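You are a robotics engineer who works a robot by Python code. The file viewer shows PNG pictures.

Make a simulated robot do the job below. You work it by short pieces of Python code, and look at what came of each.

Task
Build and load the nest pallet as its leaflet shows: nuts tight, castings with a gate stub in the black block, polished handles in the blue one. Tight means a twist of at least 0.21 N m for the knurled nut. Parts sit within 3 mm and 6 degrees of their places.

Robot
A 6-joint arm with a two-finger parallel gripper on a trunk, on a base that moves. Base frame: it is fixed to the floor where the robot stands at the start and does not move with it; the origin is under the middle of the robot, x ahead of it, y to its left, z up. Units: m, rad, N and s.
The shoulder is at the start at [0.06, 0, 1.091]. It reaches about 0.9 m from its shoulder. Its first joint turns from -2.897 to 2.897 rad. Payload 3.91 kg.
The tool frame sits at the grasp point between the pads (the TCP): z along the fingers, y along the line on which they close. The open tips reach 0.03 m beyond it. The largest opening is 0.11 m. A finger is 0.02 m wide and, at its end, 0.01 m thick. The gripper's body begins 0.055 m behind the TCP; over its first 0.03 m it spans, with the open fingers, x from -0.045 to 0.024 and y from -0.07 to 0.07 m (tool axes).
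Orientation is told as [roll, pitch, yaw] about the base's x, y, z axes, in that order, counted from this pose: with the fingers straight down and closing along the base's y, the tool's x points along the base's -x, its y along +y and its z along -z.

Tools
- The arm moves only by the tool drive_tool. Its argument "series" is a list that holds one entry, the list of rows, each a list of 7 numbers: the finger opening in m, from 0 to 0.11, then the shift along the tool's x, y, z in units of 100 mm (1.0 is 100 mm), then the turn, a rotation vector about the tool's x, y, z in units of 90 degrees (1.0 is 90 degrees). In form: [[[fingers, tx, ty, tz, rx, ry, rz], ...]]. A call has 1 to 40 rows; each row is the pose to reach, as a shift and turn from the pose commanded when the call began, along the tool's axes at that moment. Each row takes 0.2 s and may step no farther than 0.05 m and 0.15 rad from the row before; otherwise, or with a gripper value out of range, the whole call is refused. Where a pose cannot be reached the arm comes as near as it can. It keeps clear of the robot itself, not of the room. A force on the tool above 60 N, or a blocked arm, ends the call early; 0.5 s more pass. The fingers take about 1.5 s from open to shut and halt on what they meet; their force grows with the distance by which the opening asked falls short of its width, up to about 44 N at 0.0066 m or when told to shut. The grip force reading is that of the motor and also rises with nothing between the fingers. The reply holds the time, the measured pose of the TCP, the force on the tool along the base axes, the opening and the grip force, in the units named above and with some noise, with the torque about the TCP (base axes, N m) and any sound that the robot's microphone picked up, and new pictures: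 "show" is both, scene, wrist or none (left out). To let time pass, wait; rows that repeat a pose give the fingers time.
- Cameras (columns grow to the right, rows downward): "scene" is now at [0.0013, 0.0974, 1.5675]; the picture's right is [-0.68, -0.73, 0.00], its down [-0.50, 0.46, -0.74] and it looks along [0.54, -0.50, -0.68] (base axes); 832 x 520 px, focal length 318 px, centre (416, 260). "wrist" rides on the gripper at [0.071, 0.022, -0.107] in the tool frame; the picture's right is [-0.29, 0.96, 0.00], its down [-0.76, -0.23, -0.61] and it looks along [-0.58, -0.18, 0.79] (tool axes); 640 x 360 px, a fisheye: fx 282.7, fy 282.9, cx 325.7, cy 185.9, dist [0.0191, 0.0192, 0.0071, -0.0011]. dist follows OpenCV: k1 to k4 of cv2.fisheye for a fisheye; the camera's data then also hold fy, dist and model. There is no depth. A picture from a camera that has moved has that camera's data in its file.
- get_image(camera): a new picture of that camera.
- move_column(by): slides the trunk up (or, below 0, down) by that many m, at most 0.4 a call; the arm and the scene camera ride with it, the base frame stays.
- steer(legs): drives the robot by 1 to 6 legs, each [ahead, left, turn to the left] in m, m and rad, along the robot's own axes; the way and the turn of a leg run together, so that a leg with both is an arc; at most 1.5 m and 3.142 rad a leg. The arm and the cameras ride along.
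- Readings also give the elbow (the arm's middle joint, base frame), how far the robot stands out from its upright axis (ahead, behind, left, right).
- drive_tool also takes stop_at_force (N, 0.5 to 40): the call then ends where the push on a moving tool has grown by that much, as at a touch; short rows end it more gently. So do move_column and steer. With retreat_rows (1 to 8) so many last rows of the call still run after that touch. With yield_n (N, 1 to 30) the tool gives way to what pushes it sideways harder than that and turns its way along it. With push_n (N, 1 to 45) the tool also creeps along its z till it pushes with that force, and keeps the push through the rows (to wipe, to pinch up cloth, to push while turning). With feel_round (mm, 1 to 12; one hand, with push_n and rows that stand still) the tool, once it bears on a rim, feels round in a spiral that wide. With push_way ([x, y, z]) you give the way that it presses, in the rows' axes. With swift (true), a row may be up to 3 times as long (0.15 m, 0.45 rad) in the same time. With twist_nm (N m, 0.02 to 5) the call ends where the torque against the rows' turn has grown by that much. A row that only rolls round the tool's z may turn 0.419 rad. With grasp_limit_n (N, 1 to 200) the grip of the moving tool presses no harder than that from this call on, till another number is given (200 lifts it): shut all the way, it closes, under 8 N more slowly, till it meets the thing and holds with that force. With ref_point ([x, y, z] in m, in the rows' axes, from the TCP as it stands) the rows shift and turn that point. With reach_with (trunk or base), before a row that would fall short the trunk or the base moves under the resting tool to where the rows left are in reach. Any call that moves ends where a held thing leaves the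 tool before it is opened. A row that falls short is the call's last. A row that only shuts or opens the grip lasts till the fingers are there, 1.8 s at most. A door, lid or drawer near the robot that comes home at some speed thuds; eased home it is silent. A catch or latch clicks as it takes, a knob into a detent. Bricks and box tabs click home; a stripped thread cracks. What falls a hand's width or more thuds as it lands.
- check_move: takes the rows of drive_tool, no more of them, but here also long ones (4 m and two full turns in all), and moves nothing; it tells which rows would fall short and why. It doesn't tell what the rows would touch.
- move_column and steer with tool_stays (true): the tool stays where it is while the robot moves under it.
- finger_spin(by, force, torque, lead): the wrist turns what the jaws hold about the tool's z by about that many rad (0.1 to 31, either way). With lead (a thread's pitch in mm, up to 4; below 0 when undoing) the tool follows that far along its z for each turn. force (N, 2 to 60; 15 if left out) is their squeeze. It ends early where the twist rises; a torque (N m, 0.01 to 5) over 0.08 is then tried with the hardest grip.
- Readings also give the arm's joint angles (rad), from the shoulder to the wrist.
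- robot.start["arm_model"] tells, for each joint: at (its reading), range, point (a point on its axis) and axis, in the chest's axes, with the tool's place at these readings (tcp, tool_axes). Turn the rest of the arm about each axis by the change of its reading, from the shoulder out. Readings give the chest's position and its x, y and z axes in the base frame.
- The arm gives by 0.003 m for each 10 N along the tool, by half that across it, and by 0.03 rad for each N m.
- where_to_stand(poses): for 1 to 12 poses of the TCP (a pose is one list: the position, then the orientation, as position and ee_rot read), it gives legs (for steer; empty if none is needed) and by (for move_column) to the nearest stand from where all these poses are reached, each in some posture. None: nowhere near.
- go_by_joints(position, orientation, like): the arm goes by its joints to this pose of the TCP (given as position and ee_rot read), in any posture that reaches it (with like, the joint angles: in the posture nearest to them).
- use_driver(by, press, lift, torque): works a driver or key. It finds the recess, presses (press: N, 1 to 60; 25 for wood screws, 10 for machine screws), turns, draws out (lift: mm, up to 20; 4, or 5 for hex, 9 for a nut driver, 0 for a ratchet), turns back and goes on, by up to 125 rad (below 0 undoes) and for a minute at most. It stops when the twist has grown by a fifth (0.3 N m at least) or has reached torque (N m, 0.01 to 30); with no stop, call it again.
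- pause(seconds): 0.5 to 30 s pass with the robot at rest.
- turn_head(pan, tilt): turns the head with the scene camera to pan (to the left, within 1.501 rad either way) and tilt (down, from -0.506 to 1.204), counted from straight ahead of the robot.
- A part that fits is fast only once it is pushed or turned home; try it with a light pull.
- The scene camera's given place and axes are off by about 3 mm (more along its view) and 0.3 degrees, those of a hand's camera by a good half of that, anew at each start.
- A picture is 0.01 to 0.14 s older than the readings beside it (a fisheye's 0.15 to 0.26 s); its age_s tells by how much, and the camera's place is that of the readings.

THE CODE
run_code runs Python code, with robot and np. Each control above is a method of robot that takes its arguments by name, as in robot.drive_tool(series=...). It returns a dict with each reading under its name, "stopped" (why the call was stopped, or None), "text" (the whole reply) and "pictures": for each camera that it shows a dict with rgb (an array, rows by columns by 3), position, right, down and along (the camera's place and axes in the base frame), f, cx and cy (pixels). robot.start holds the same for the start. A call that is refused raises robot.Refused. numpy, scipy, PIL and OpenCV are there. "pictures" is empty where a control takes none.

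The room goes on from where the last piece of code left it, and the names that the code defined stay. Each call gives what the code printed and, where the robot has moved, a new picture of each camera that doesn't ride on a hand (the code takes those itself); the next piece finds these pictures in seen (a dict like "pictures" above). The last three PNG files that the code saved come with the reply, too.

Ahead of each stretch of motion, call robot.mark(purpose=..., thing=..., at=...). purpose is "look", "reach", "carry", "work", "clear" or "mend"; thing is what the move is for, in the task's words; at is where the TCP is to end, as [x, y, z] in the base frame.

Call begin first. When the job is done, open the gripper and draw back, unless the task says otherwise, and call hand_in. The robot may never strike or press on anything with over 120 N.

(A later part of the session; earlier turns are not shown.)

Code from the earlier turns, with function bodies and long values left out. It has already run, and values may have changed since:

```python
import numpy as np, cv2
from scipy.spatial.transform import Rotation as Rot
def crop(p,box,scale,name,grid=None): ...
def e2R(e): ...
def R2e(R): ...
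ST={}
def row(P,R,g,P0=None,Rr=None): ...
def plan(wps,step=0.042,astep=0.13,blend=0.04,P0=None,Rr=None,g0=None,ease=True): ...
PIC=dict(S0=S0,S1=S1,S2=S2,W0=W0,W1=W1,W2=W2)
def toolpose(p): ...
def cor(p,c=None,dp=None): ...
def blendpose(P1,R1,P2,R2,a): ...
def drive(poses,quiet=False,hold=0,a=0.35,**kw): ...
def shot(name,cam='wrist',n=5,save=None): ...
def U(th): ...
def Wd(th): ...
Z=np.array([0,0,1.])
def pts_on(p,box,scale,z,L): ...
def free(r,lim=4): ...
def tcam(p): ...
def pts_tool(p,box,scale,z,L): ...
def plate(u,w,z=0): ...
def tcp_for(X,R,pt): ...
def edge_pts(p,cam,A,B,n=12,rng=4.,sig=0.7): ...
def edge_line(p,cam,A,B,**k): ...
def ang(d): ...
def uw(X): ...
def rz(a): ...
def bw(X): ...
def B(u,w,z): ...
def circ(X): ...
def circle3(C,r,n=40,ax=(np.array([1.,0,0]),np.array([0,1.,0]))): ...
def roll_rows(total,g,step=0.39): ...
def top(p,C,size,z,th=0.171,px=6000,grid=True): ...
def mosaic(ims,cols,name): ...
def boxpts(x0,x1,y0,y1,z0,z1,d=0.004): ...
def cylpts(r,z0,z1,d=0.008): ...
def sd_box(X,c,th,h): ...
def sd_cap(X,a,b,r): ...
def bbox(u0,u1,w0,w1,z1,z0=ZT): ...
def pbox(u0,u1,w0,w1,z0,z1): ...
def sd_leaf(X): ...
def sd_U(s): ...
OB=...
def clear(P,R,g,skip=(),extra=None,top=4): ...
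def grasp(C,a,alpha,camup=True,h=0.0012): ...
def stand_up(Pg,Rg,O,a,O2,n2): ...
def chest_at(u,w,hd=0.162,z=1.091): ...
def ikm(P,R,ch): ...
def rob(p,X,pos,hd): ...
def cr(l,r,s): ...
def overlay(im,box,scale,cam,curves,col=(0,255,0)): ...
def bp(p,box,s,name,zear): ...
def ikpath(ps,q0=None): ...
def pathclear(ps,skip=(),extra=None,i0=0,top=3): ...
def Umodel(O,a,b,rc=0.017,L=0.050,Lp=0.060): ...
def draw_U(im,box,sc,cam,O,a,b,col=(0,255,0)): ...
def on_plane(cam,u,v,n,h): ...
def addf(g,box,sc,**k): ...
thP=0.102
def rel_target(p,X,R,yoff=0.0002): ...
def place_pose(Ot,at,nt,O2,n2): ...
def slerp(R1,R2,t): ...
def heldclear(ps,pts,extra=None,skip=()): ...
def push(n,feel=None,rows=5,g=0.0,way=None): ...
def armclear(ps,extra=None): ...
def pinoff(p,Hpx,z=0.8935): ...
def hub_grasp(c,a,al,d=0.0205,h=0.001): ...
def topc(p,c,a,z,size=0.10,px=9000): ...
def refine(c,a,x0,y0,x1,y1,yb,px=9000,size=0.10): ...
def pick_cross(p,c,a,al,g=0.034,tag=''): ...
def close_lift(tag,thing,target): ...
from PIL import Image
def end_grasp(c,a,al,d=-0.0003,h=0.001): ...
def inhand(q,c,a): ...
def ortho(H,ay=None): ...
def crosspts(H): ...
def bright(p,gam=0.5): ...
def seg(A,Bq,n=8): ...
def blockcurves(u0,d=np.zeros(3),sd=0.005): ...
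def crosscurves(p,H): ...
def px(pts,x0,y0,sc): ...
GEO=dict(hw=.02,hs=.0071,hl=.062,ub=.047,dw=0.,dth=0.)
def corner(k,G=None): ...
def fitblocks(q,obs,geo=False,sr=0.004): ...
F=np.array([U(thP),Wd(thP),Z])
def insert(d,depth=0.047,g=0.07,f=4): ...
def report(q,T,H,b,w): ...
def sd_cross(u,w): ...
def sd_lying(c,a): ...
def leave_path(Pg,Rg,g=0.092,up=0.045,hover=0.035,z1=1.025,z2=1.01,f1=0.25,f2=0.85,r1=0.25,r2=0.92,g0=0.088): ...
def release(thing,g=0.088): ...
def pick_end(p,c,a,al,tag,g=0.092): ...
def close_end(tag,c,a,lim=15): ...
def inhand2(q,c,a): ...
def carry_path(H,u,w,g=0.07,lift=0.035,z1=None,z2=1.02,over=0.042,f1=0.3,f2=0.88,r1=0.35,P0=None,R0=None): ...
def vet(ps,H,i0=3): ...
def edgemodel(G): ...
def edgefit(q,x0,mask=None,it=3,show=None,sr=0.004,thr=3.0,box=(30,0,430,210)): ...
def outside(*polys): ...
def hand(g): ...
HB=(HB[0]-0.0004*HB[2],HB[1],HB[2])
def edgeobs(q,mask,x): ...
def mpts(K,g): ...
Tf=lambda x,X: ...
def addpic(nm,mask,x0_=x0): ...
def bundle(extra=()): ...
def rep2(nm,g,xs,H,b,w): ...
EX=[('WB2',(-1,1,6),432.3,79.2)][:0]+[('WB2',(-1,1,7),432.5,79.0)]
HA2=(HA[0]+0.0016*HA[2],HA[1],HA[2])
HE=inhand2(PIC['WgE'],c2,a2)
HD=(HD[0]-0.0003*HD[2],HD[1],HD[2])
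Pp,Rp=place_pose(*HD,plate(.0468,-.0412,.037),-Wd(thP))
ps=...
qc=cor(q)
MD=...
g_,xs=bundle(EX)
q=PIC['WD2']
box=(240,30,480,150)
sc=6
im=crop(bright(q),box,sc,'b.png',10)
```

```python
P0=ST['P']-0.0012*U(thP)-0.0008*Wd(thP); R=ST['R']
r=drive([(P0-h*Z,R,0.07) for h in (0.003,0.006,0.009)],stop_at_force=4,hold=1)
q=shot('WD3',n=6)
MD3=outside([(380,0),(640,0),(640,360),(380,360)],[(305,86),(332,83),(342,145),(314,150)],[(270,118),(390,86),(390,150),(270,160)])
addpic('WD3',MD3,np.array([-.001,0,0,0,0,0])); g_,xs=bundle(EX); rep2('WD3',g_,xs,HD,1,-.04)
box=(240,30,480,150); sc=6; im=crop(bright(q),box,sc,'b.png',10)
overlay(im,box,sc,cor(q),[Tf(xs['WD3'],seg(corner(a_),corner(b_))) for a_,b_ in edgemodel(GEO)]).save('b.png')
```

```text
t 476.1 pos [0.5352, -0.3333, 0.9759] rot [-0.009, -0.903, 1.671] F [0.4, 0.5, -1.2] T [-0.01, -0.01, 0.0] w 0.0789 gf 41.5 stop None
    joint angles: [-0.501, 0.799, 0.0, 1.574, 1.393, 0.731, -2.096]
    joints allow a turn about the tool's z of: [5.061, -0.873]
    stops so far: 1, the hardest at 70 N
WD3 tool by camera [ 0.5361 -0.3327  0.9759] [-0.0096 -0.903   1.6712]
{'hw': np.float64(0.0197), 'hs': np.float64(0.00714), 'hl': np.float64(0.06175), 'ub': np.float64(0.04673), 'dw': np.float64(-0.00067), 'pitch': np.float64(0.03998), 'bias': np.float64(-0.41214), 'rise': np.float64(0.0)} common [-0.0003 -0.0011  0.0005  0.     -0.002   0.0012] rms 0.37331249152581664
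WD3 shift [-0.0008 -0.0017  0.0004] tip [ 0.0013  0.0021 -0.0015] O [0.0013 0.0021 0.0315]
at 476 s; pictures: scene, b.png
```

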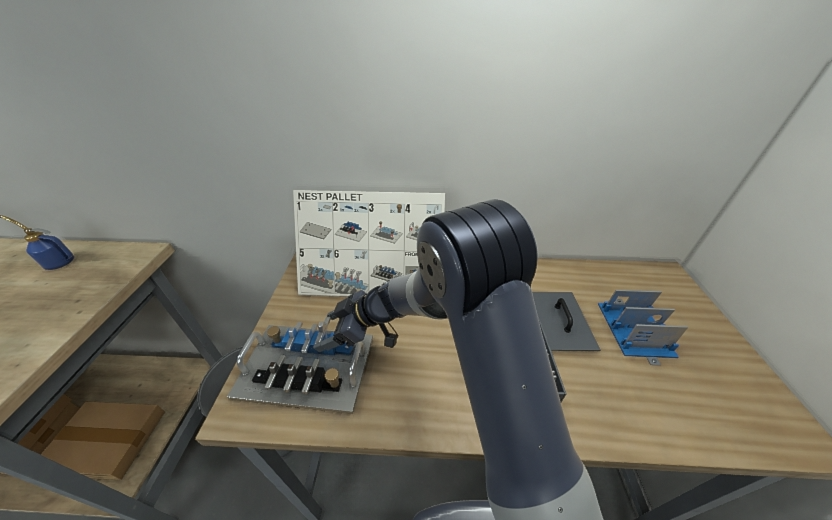

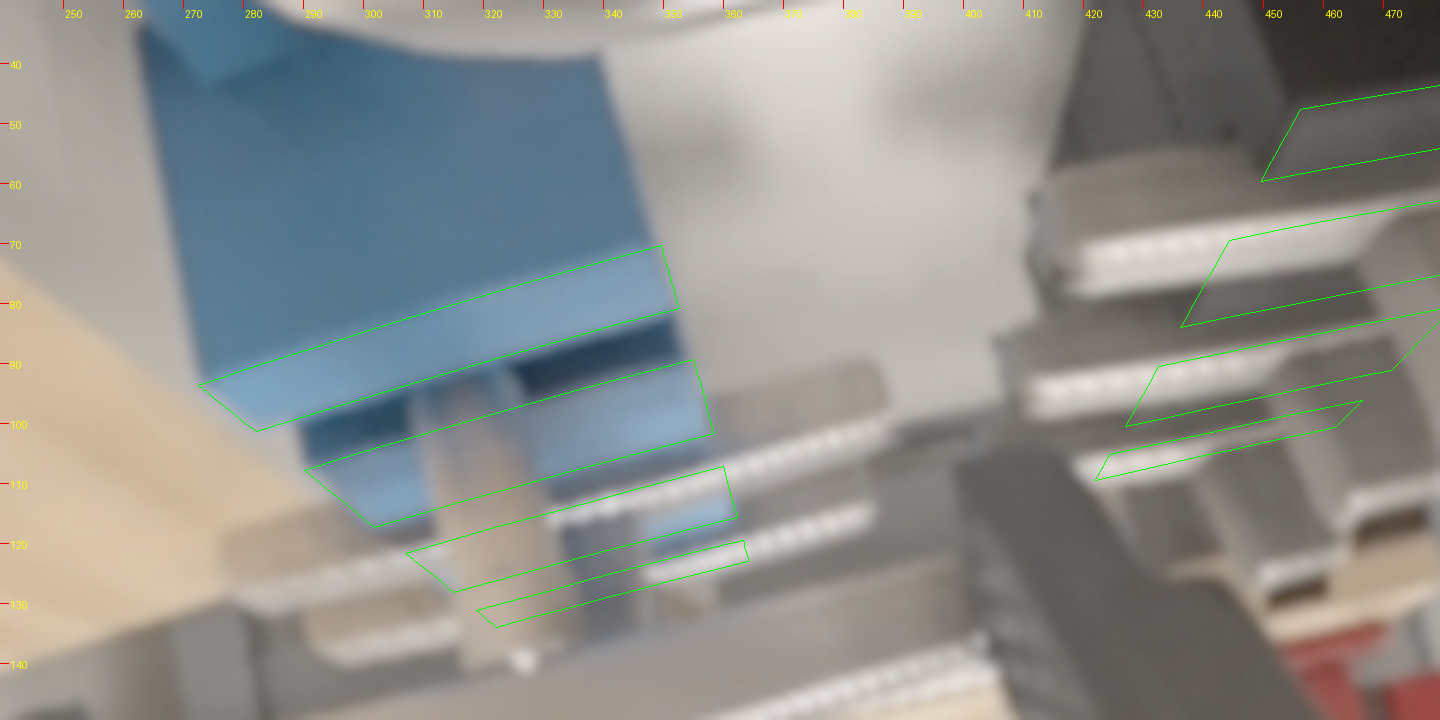

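```python
r=insert(-0.0009*U(thP)-0.0009*Wd(thP),depth=0.040,f=5)
q=shot('WD4',n=5); crop(bright(q),(200,40,520,240),5,'b.png',10)
print('O above the top',report(q,lambda X:X+np.array([0,-.001,0]),HD,1,-.04)[2]+.033)
s=shot('SD4','scene',n=5); crop(s,(230,280,420,420),7,'c.png',10)
```

```text
t 478.7 pos [0.5336, -0.333, 0.9443] rot [-0.009, -0.903, 1.671] F [1.1, -0.2, 0.7] T [0.02, 0.01, 0.03] w 0.0789 gf 41.5 stop stopped in row 10: the force on the tool changed by as much as was asked; the commanded pose now lies on the row's line, as far along as the tool got
    joint angles: [-0.499, 0.867, 0.0, 1.578, 1.471, 0.723, -2.201]
    joints allow a turn about the tool's z of: [5.061, -0.698]
    stops so far: 1, the hardest at 70 N
    stopped in row 10: the force on the tool changed by as much as was asked; the commanded pose now lies on the row's line, as far along as the tool got
went down 0.03159999999999996
WD4 tool by camera [ 0.5346 -0.3342  0.944 ] [-0.0051 -0.9026  1.669 ]
tip - pocket (u,w,z) [-0.0013  0.0002 -0.033 ] O [-0.0013  0.0002  0.    ] stem dir [-0.0019 -0.0002 -1.    ] n [-0.0057 -1.      0.0002]
O above the top 4.5150786327247117e-05
at 479 s; pictures: scene, b.png, c.png
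```

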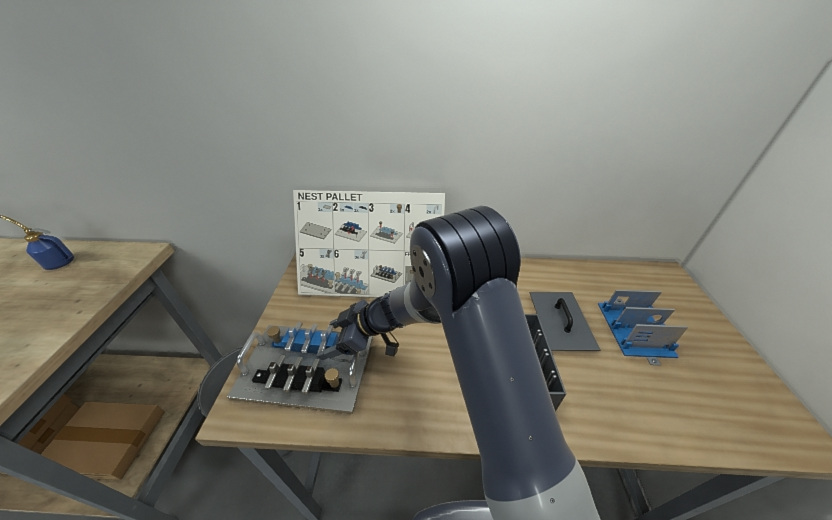

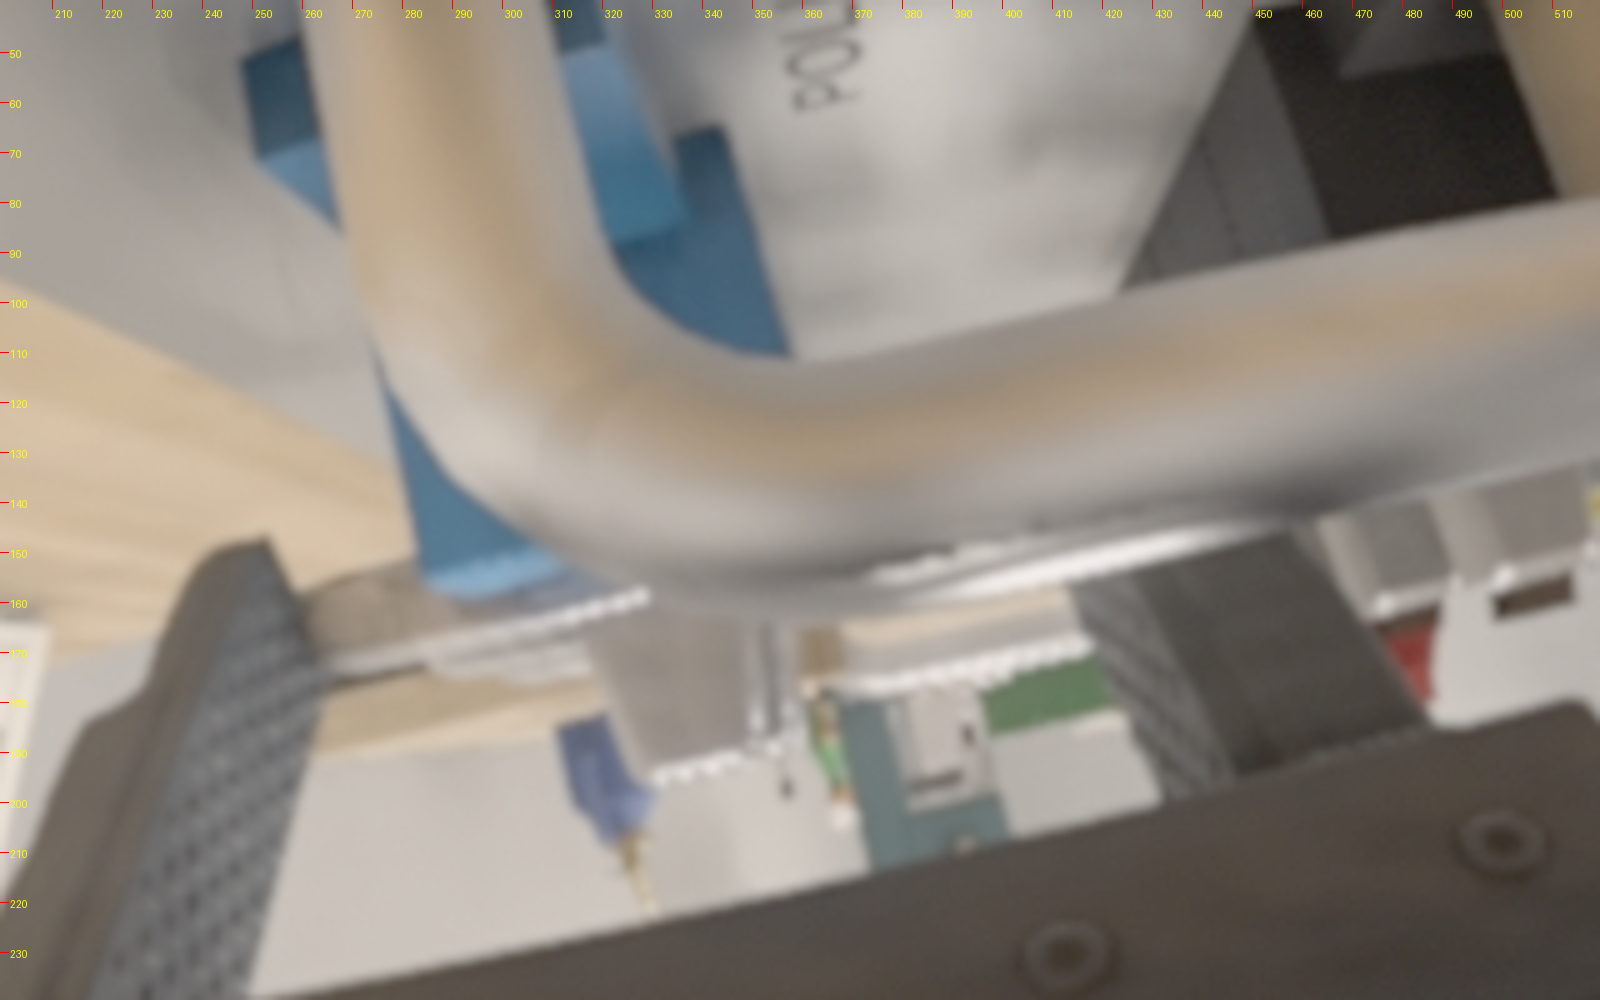

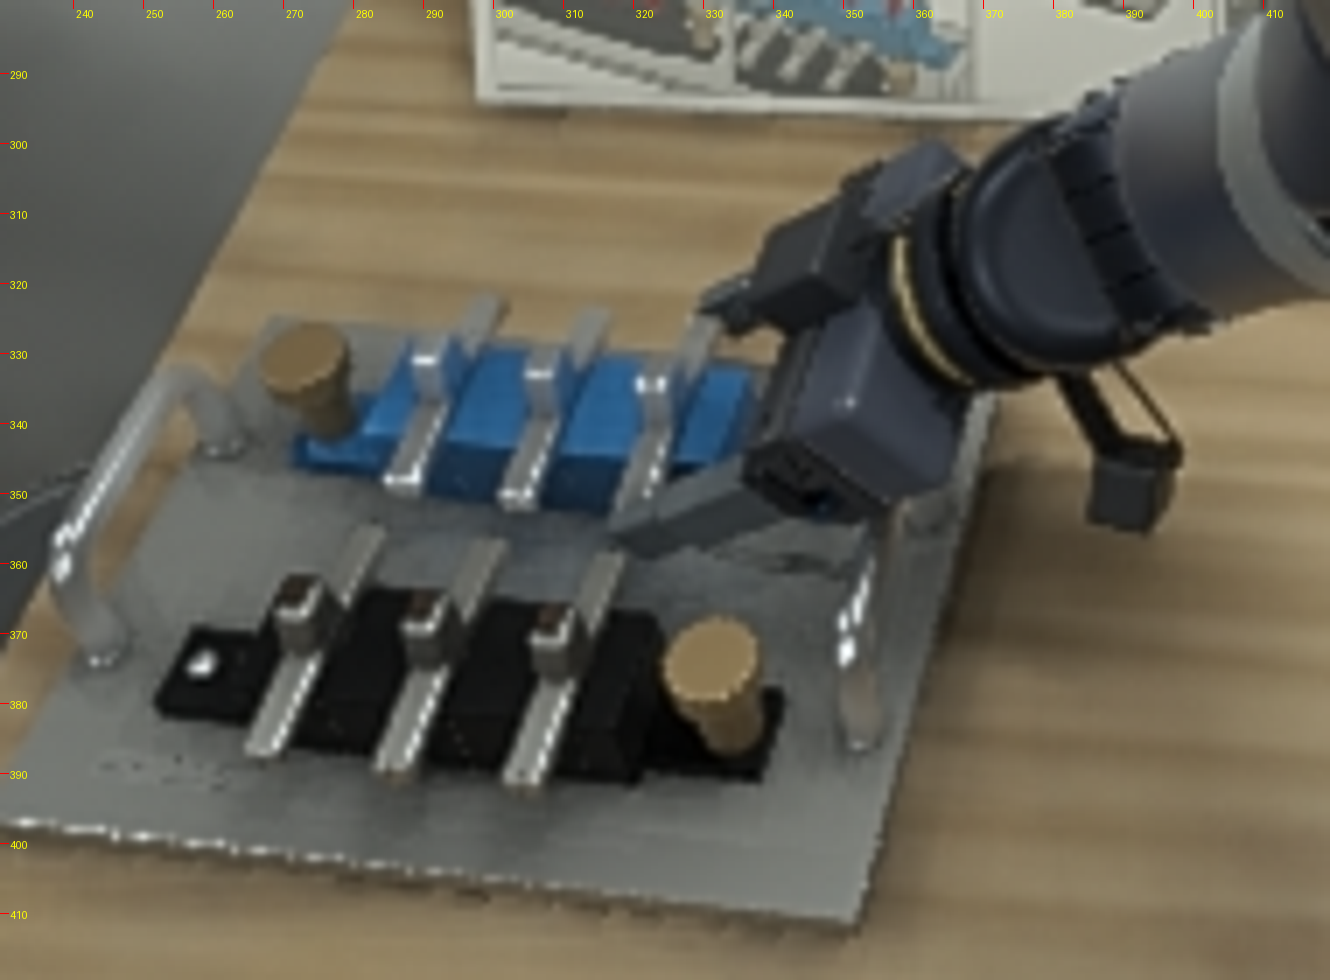

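```python
OB['pD']=sd_cross(.047,-.04)
P0,Rs=ST['P'].copy(),ST['R']
Rf=grasp(plate(0,0,0),-Wd(thP),0.0)[1]; Pf=plate(0.0,-0.15,0.19)
ps=plan([(P0+0.045*Z,Rs,0.0836),(Pf,Rf,0.10)],step=0.04,astep=0.12,blend=0.02,g0=0.0836)
for P,R,g in ps[:3]: print(P-P0,g,clear(P,R,g,top=3))
m=pathclear(ps,i0=2); e=ikpath(ps); am=armclear(ps)
if m>0.012 and e<1e-3:
    release('polished handle',g=0.0836)
    robot.mark(purpose='clear',thing='nest pallet',at=list(map(float,Pf)))
    r=drive(ps)
    q=shot('Wend',n=6); s=shot('Send','scene',n=6)
    Image.fromarray(q['rgb']).resize((1600,900),Image.BICUBIC).save('a.png')
    crop(s,(215,300,390,420),8,'c.png',10)
```

```text
[0.     0.     0.0198] 0.0836 [(0.0022, 'tips', 'pF'), (0.0031, 'tips', 'pD'), (0.0208, 'tips', 'blue')]
[-0.0014 -0.0035  0.0477] 0.08419207462755988 [(0.0297, 'tips', 'pF'), (0.0304, 'tips', 'pD'), (0.0367, 'tips', 'nutF')]
[-0.0056 -0.014   0.0597] 0.08615579206513008 [(0.0333, 'tips', 'pF'), (0.0352, 'tips', 'nutF'), (0.0354, 'tips', 'pD')]
clear [(0.0333, 'tips', 'pF', 2), (0.0352, 'tips', 'nutF', 2), (0.0411, 'tips', 'nutF', 3)]
ik err 0.0 min [-0.69  0.52  1.37  0.    0.7  -2.14] max [-0.5   0.82  1.58  1.43  1.25 -0.81] max step 0.23
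arm [(0.1156, 'UR', 0), (0.1435, 'UR', 1)]
opened 0.0838 [0.7, 0.4, 0.6]
t 482.0 pos [0.4983, -0.4234, 1.0839] rot [0.0, -0.002, 1.672] F [-0.2, 0.8, -0.6] T [0.01, 0.01, 0.0] w 0.0996 gf 0.1 stop None
    joint angles: [-0.686, 0.513, 0.0, 1.375, 0.002, 1.253, -0.815]
    joints allow a turn about the tool's z of: [3.84, -2.094]
    stops so far: 1, the hardest at 70 N
Wend tool by camera [ 0.4987 -0.4241  1.0858] [-0.0003  0.0012  1.6732]
at 482 s; pictures: scene, a.png, c.png
```

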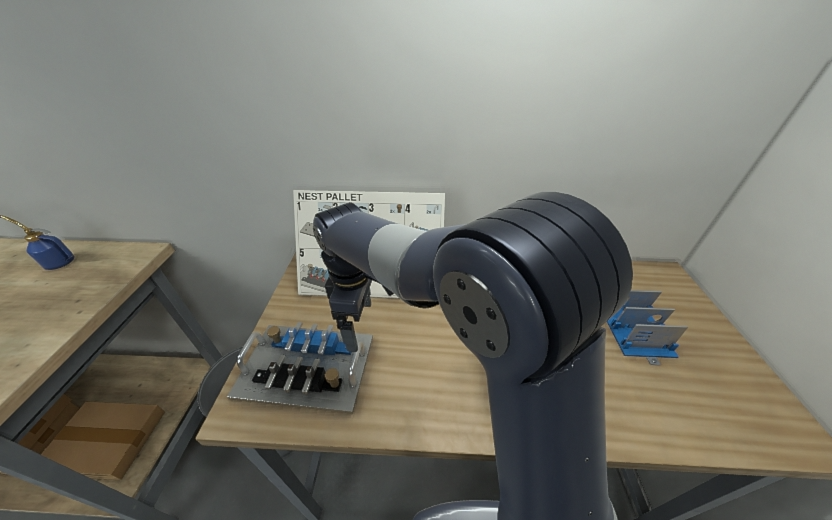

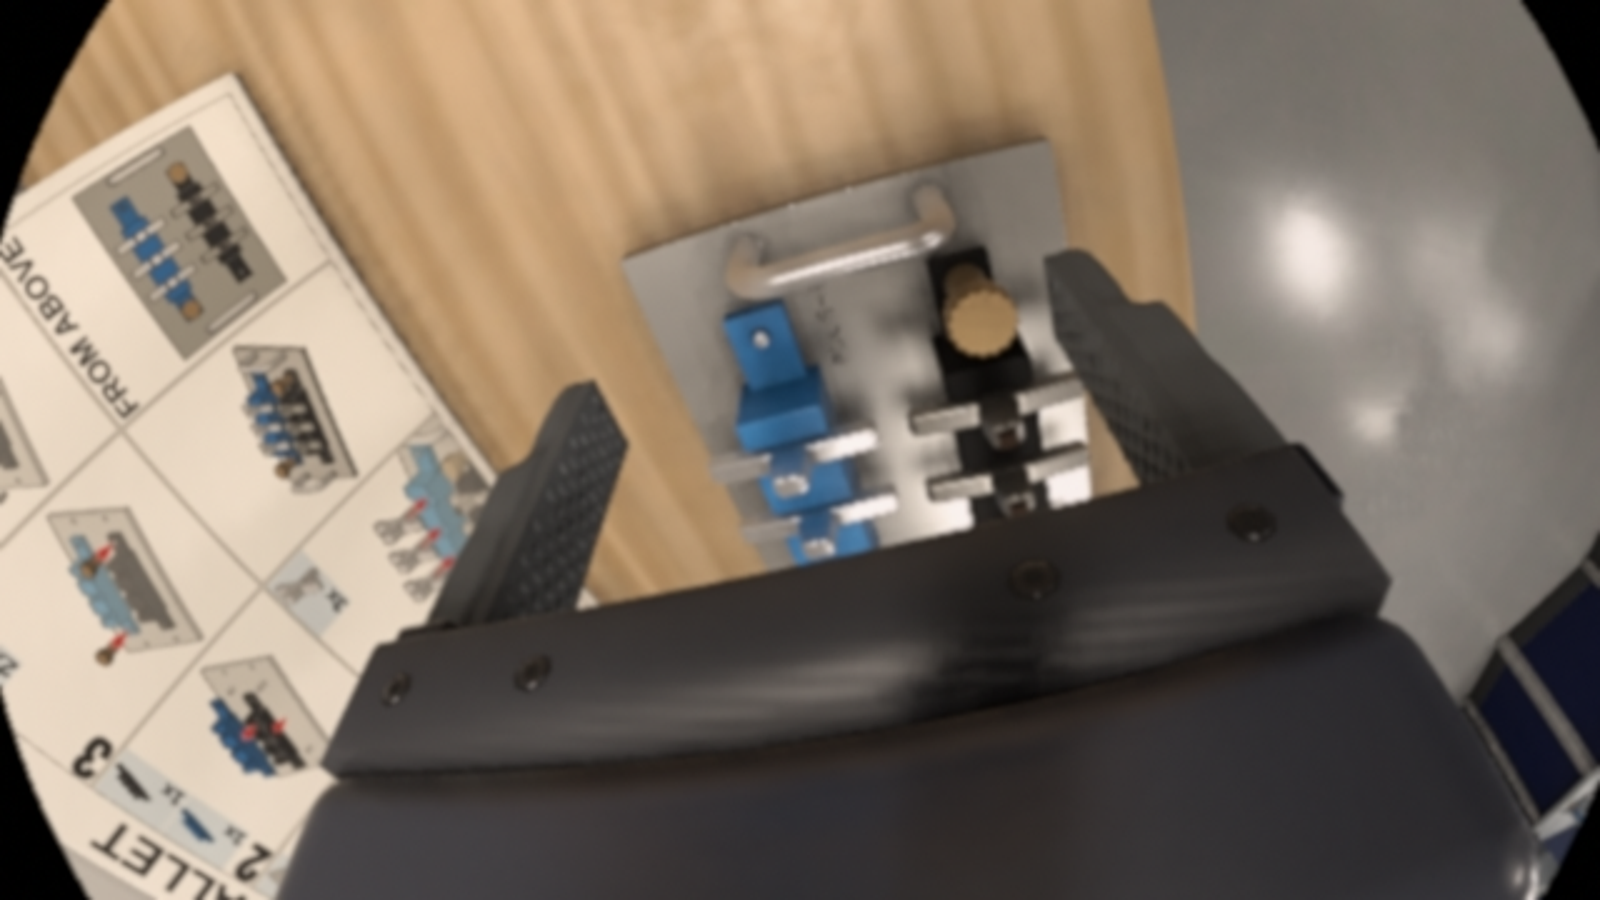

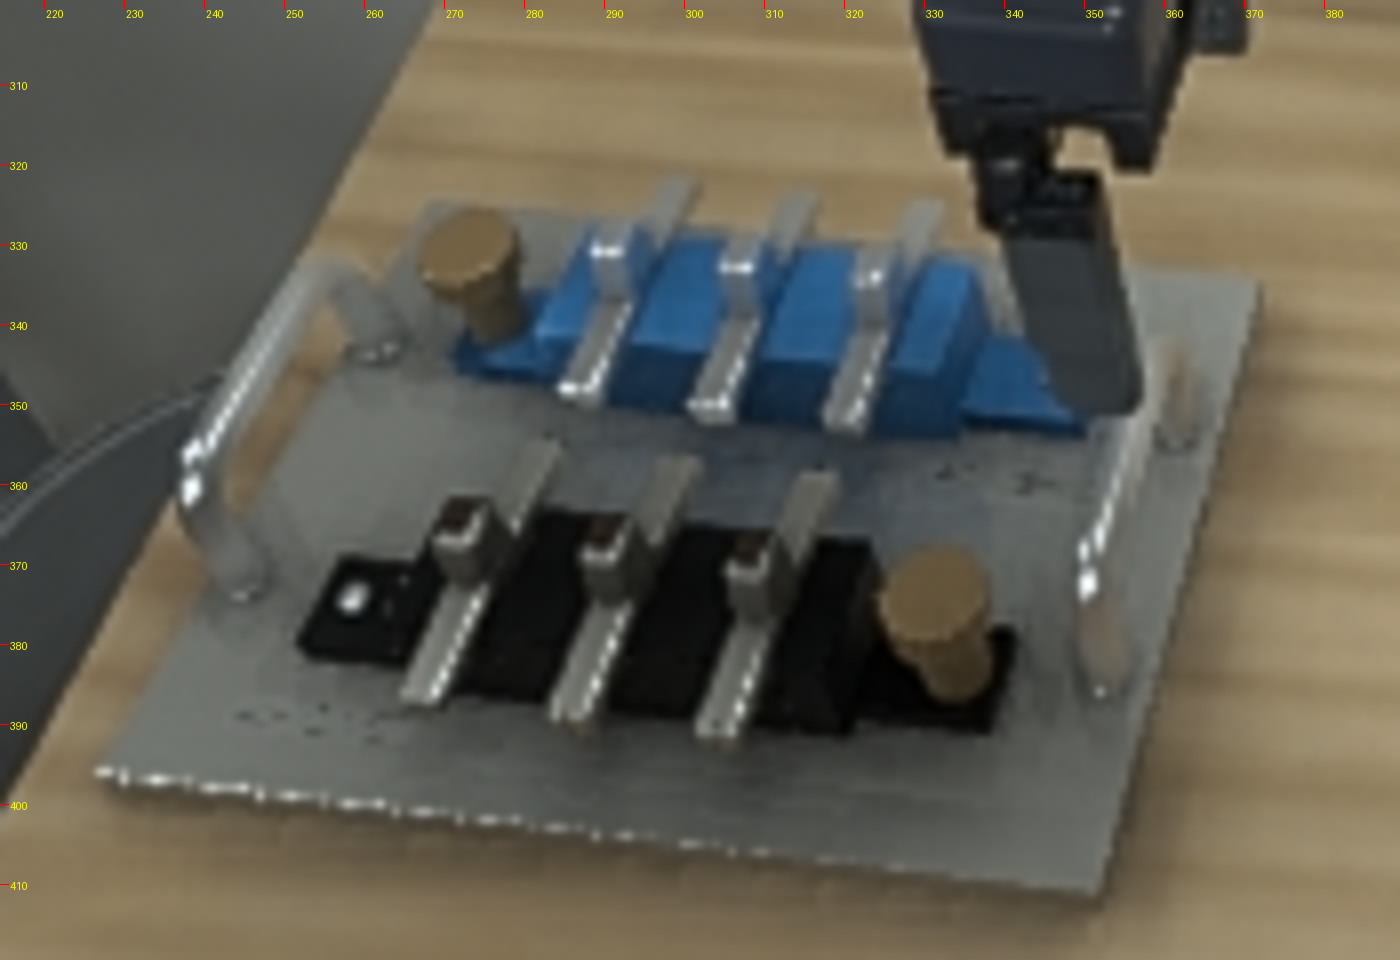

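```python
def tgt(b,w):
    f=lambda u_,w_,z_:plate(b*.0467+u_,w-.0011-b*.00067+w_,.0362+z_)
    hub=[f(-.0055,-.005,.0237),f(.0055,-.005,.0237),f(.0055,.005,.0237),f(-.0055,.005,.0237),f(-.0055,-.005,.0237)]
    bar=[f(-.039,-.005,.003),f(.039,-.005,.003),f(.039,.005,.003),f(-.039,.005,.003),f(-.039,-.005,.003)]
    return [np.array(hub)]+[seg(bar[i],bar[i+1]) for i in range(4)]
cs=sum([tgt(b,w) for b in(1,-1) for w in(.04,0,-.04)],[])
s=PIC['Send']; box=(250,310,345,400); sc=12
overlay(crop(s,box,sc,'a.png',10),box,sc,cor(s),cs).save('a.png')
q=PIC['Wend']; box=(270,130,450,235); sc=8
overlay(crop(q,box,sc,'b.png',10),box,sc,cor(q),cs).save('b.png')
mosaic([crop(PIC['SF1'],(280,180,700,440),2.5,'c.png'),crop(PIC['SD4'],(280,180,700,440),2.5,'c.png')],1,'c.png')
```

```text
at 482 s; pictures: a.png, b.png, c.png
```

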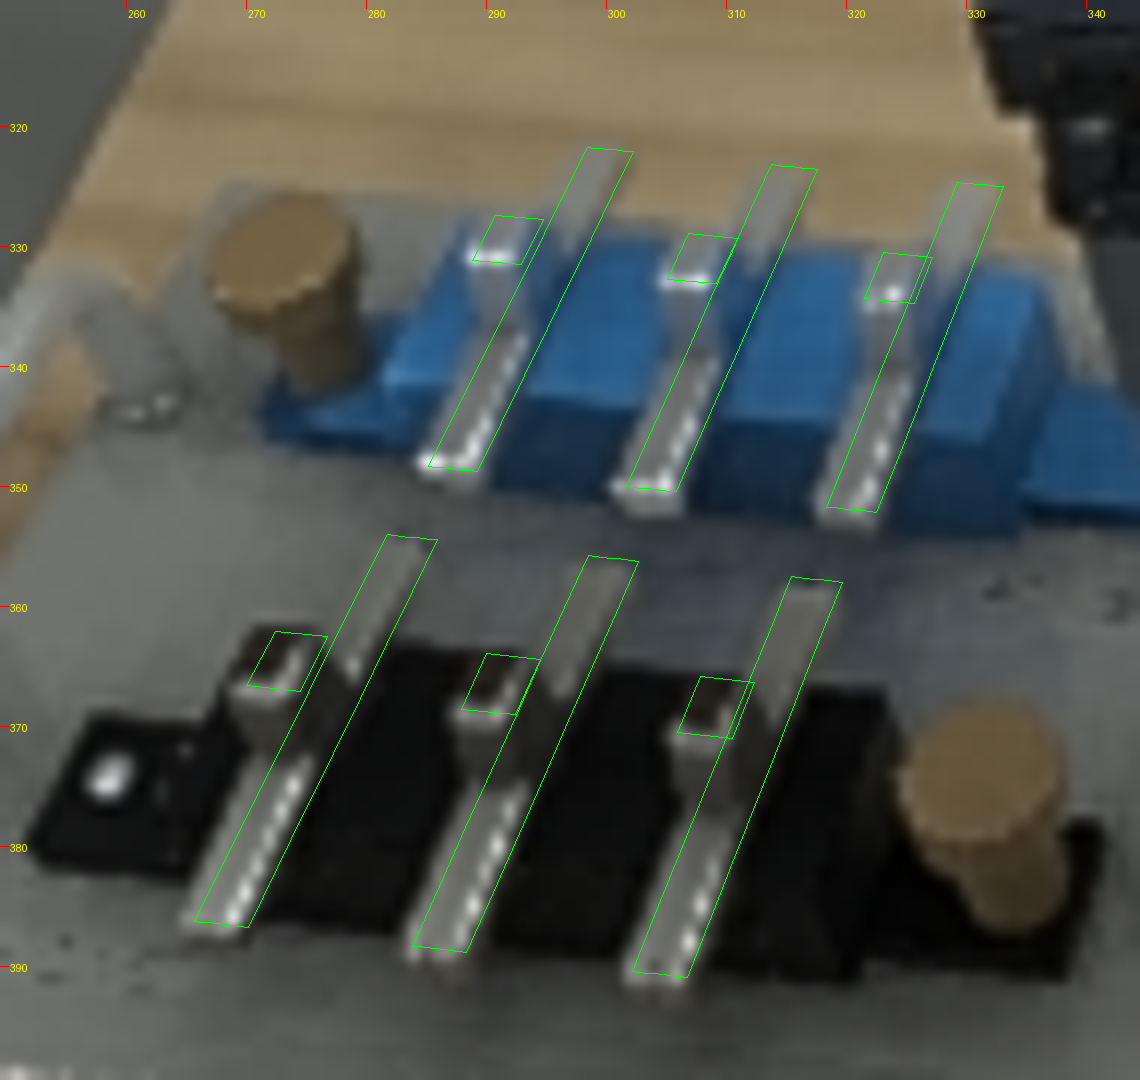

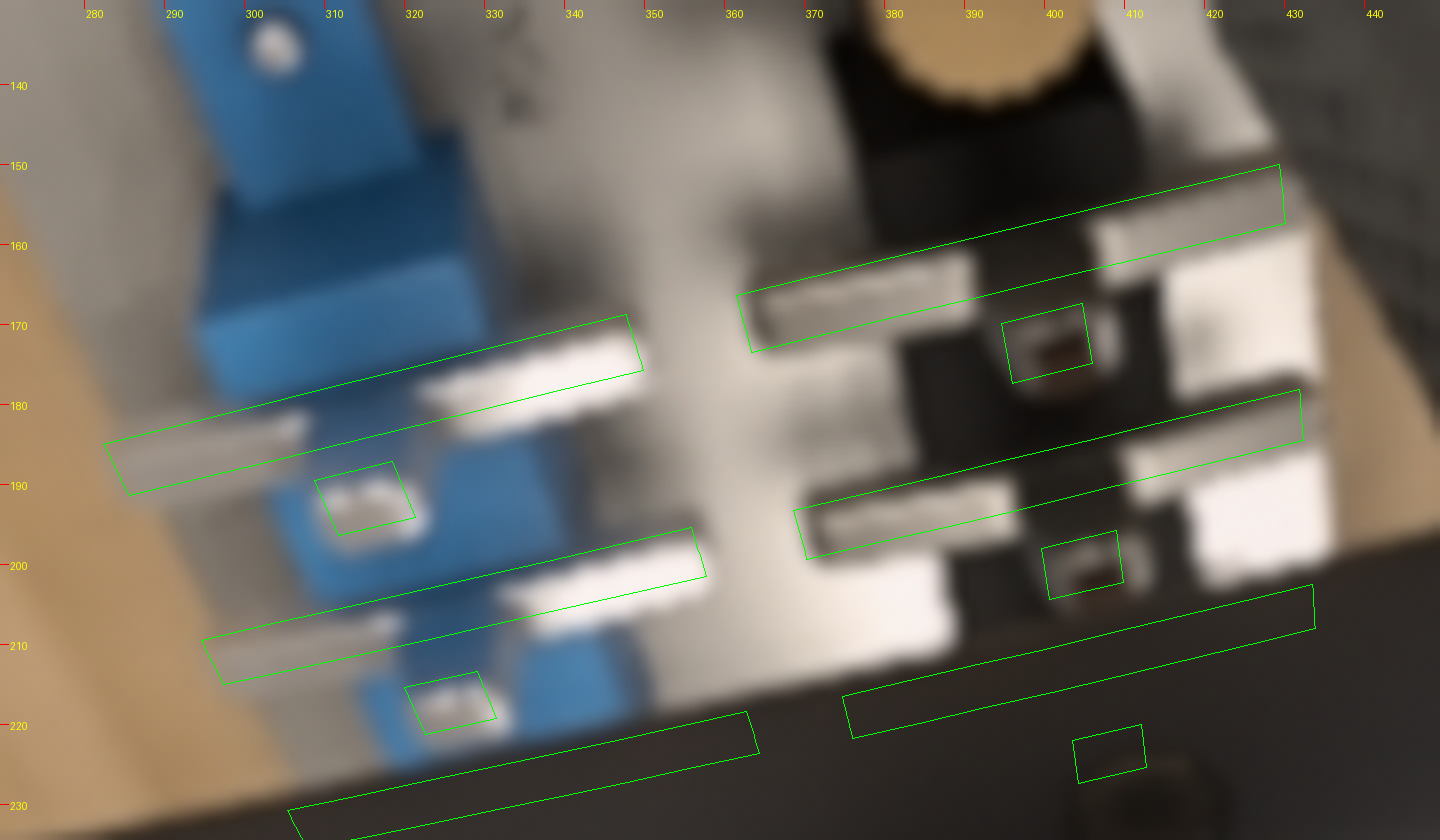

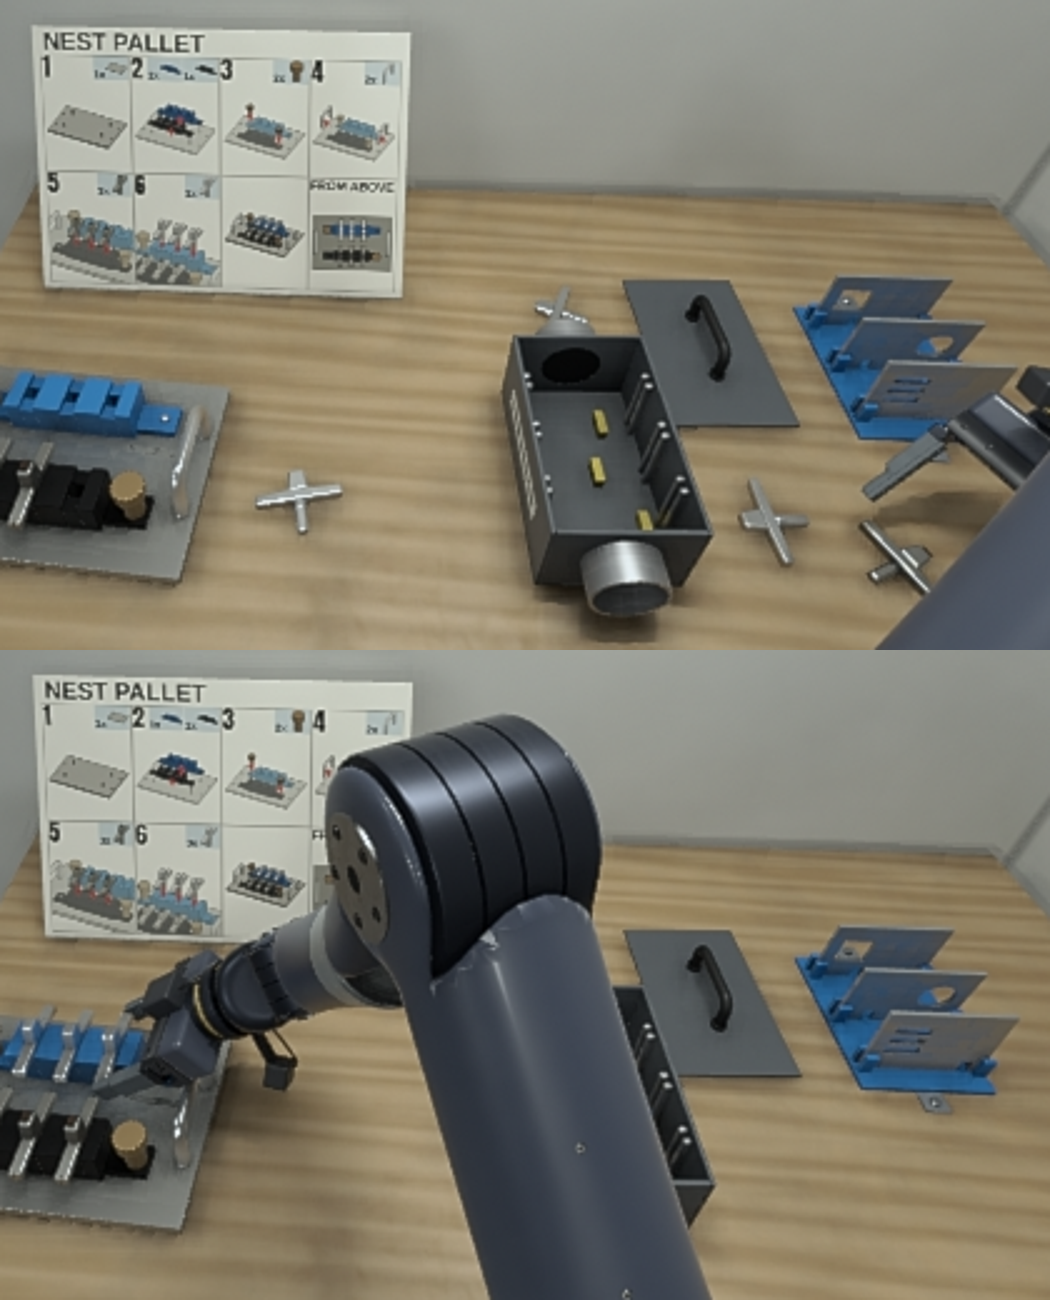

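Request:
hand_in()

```text
Handed in.
```

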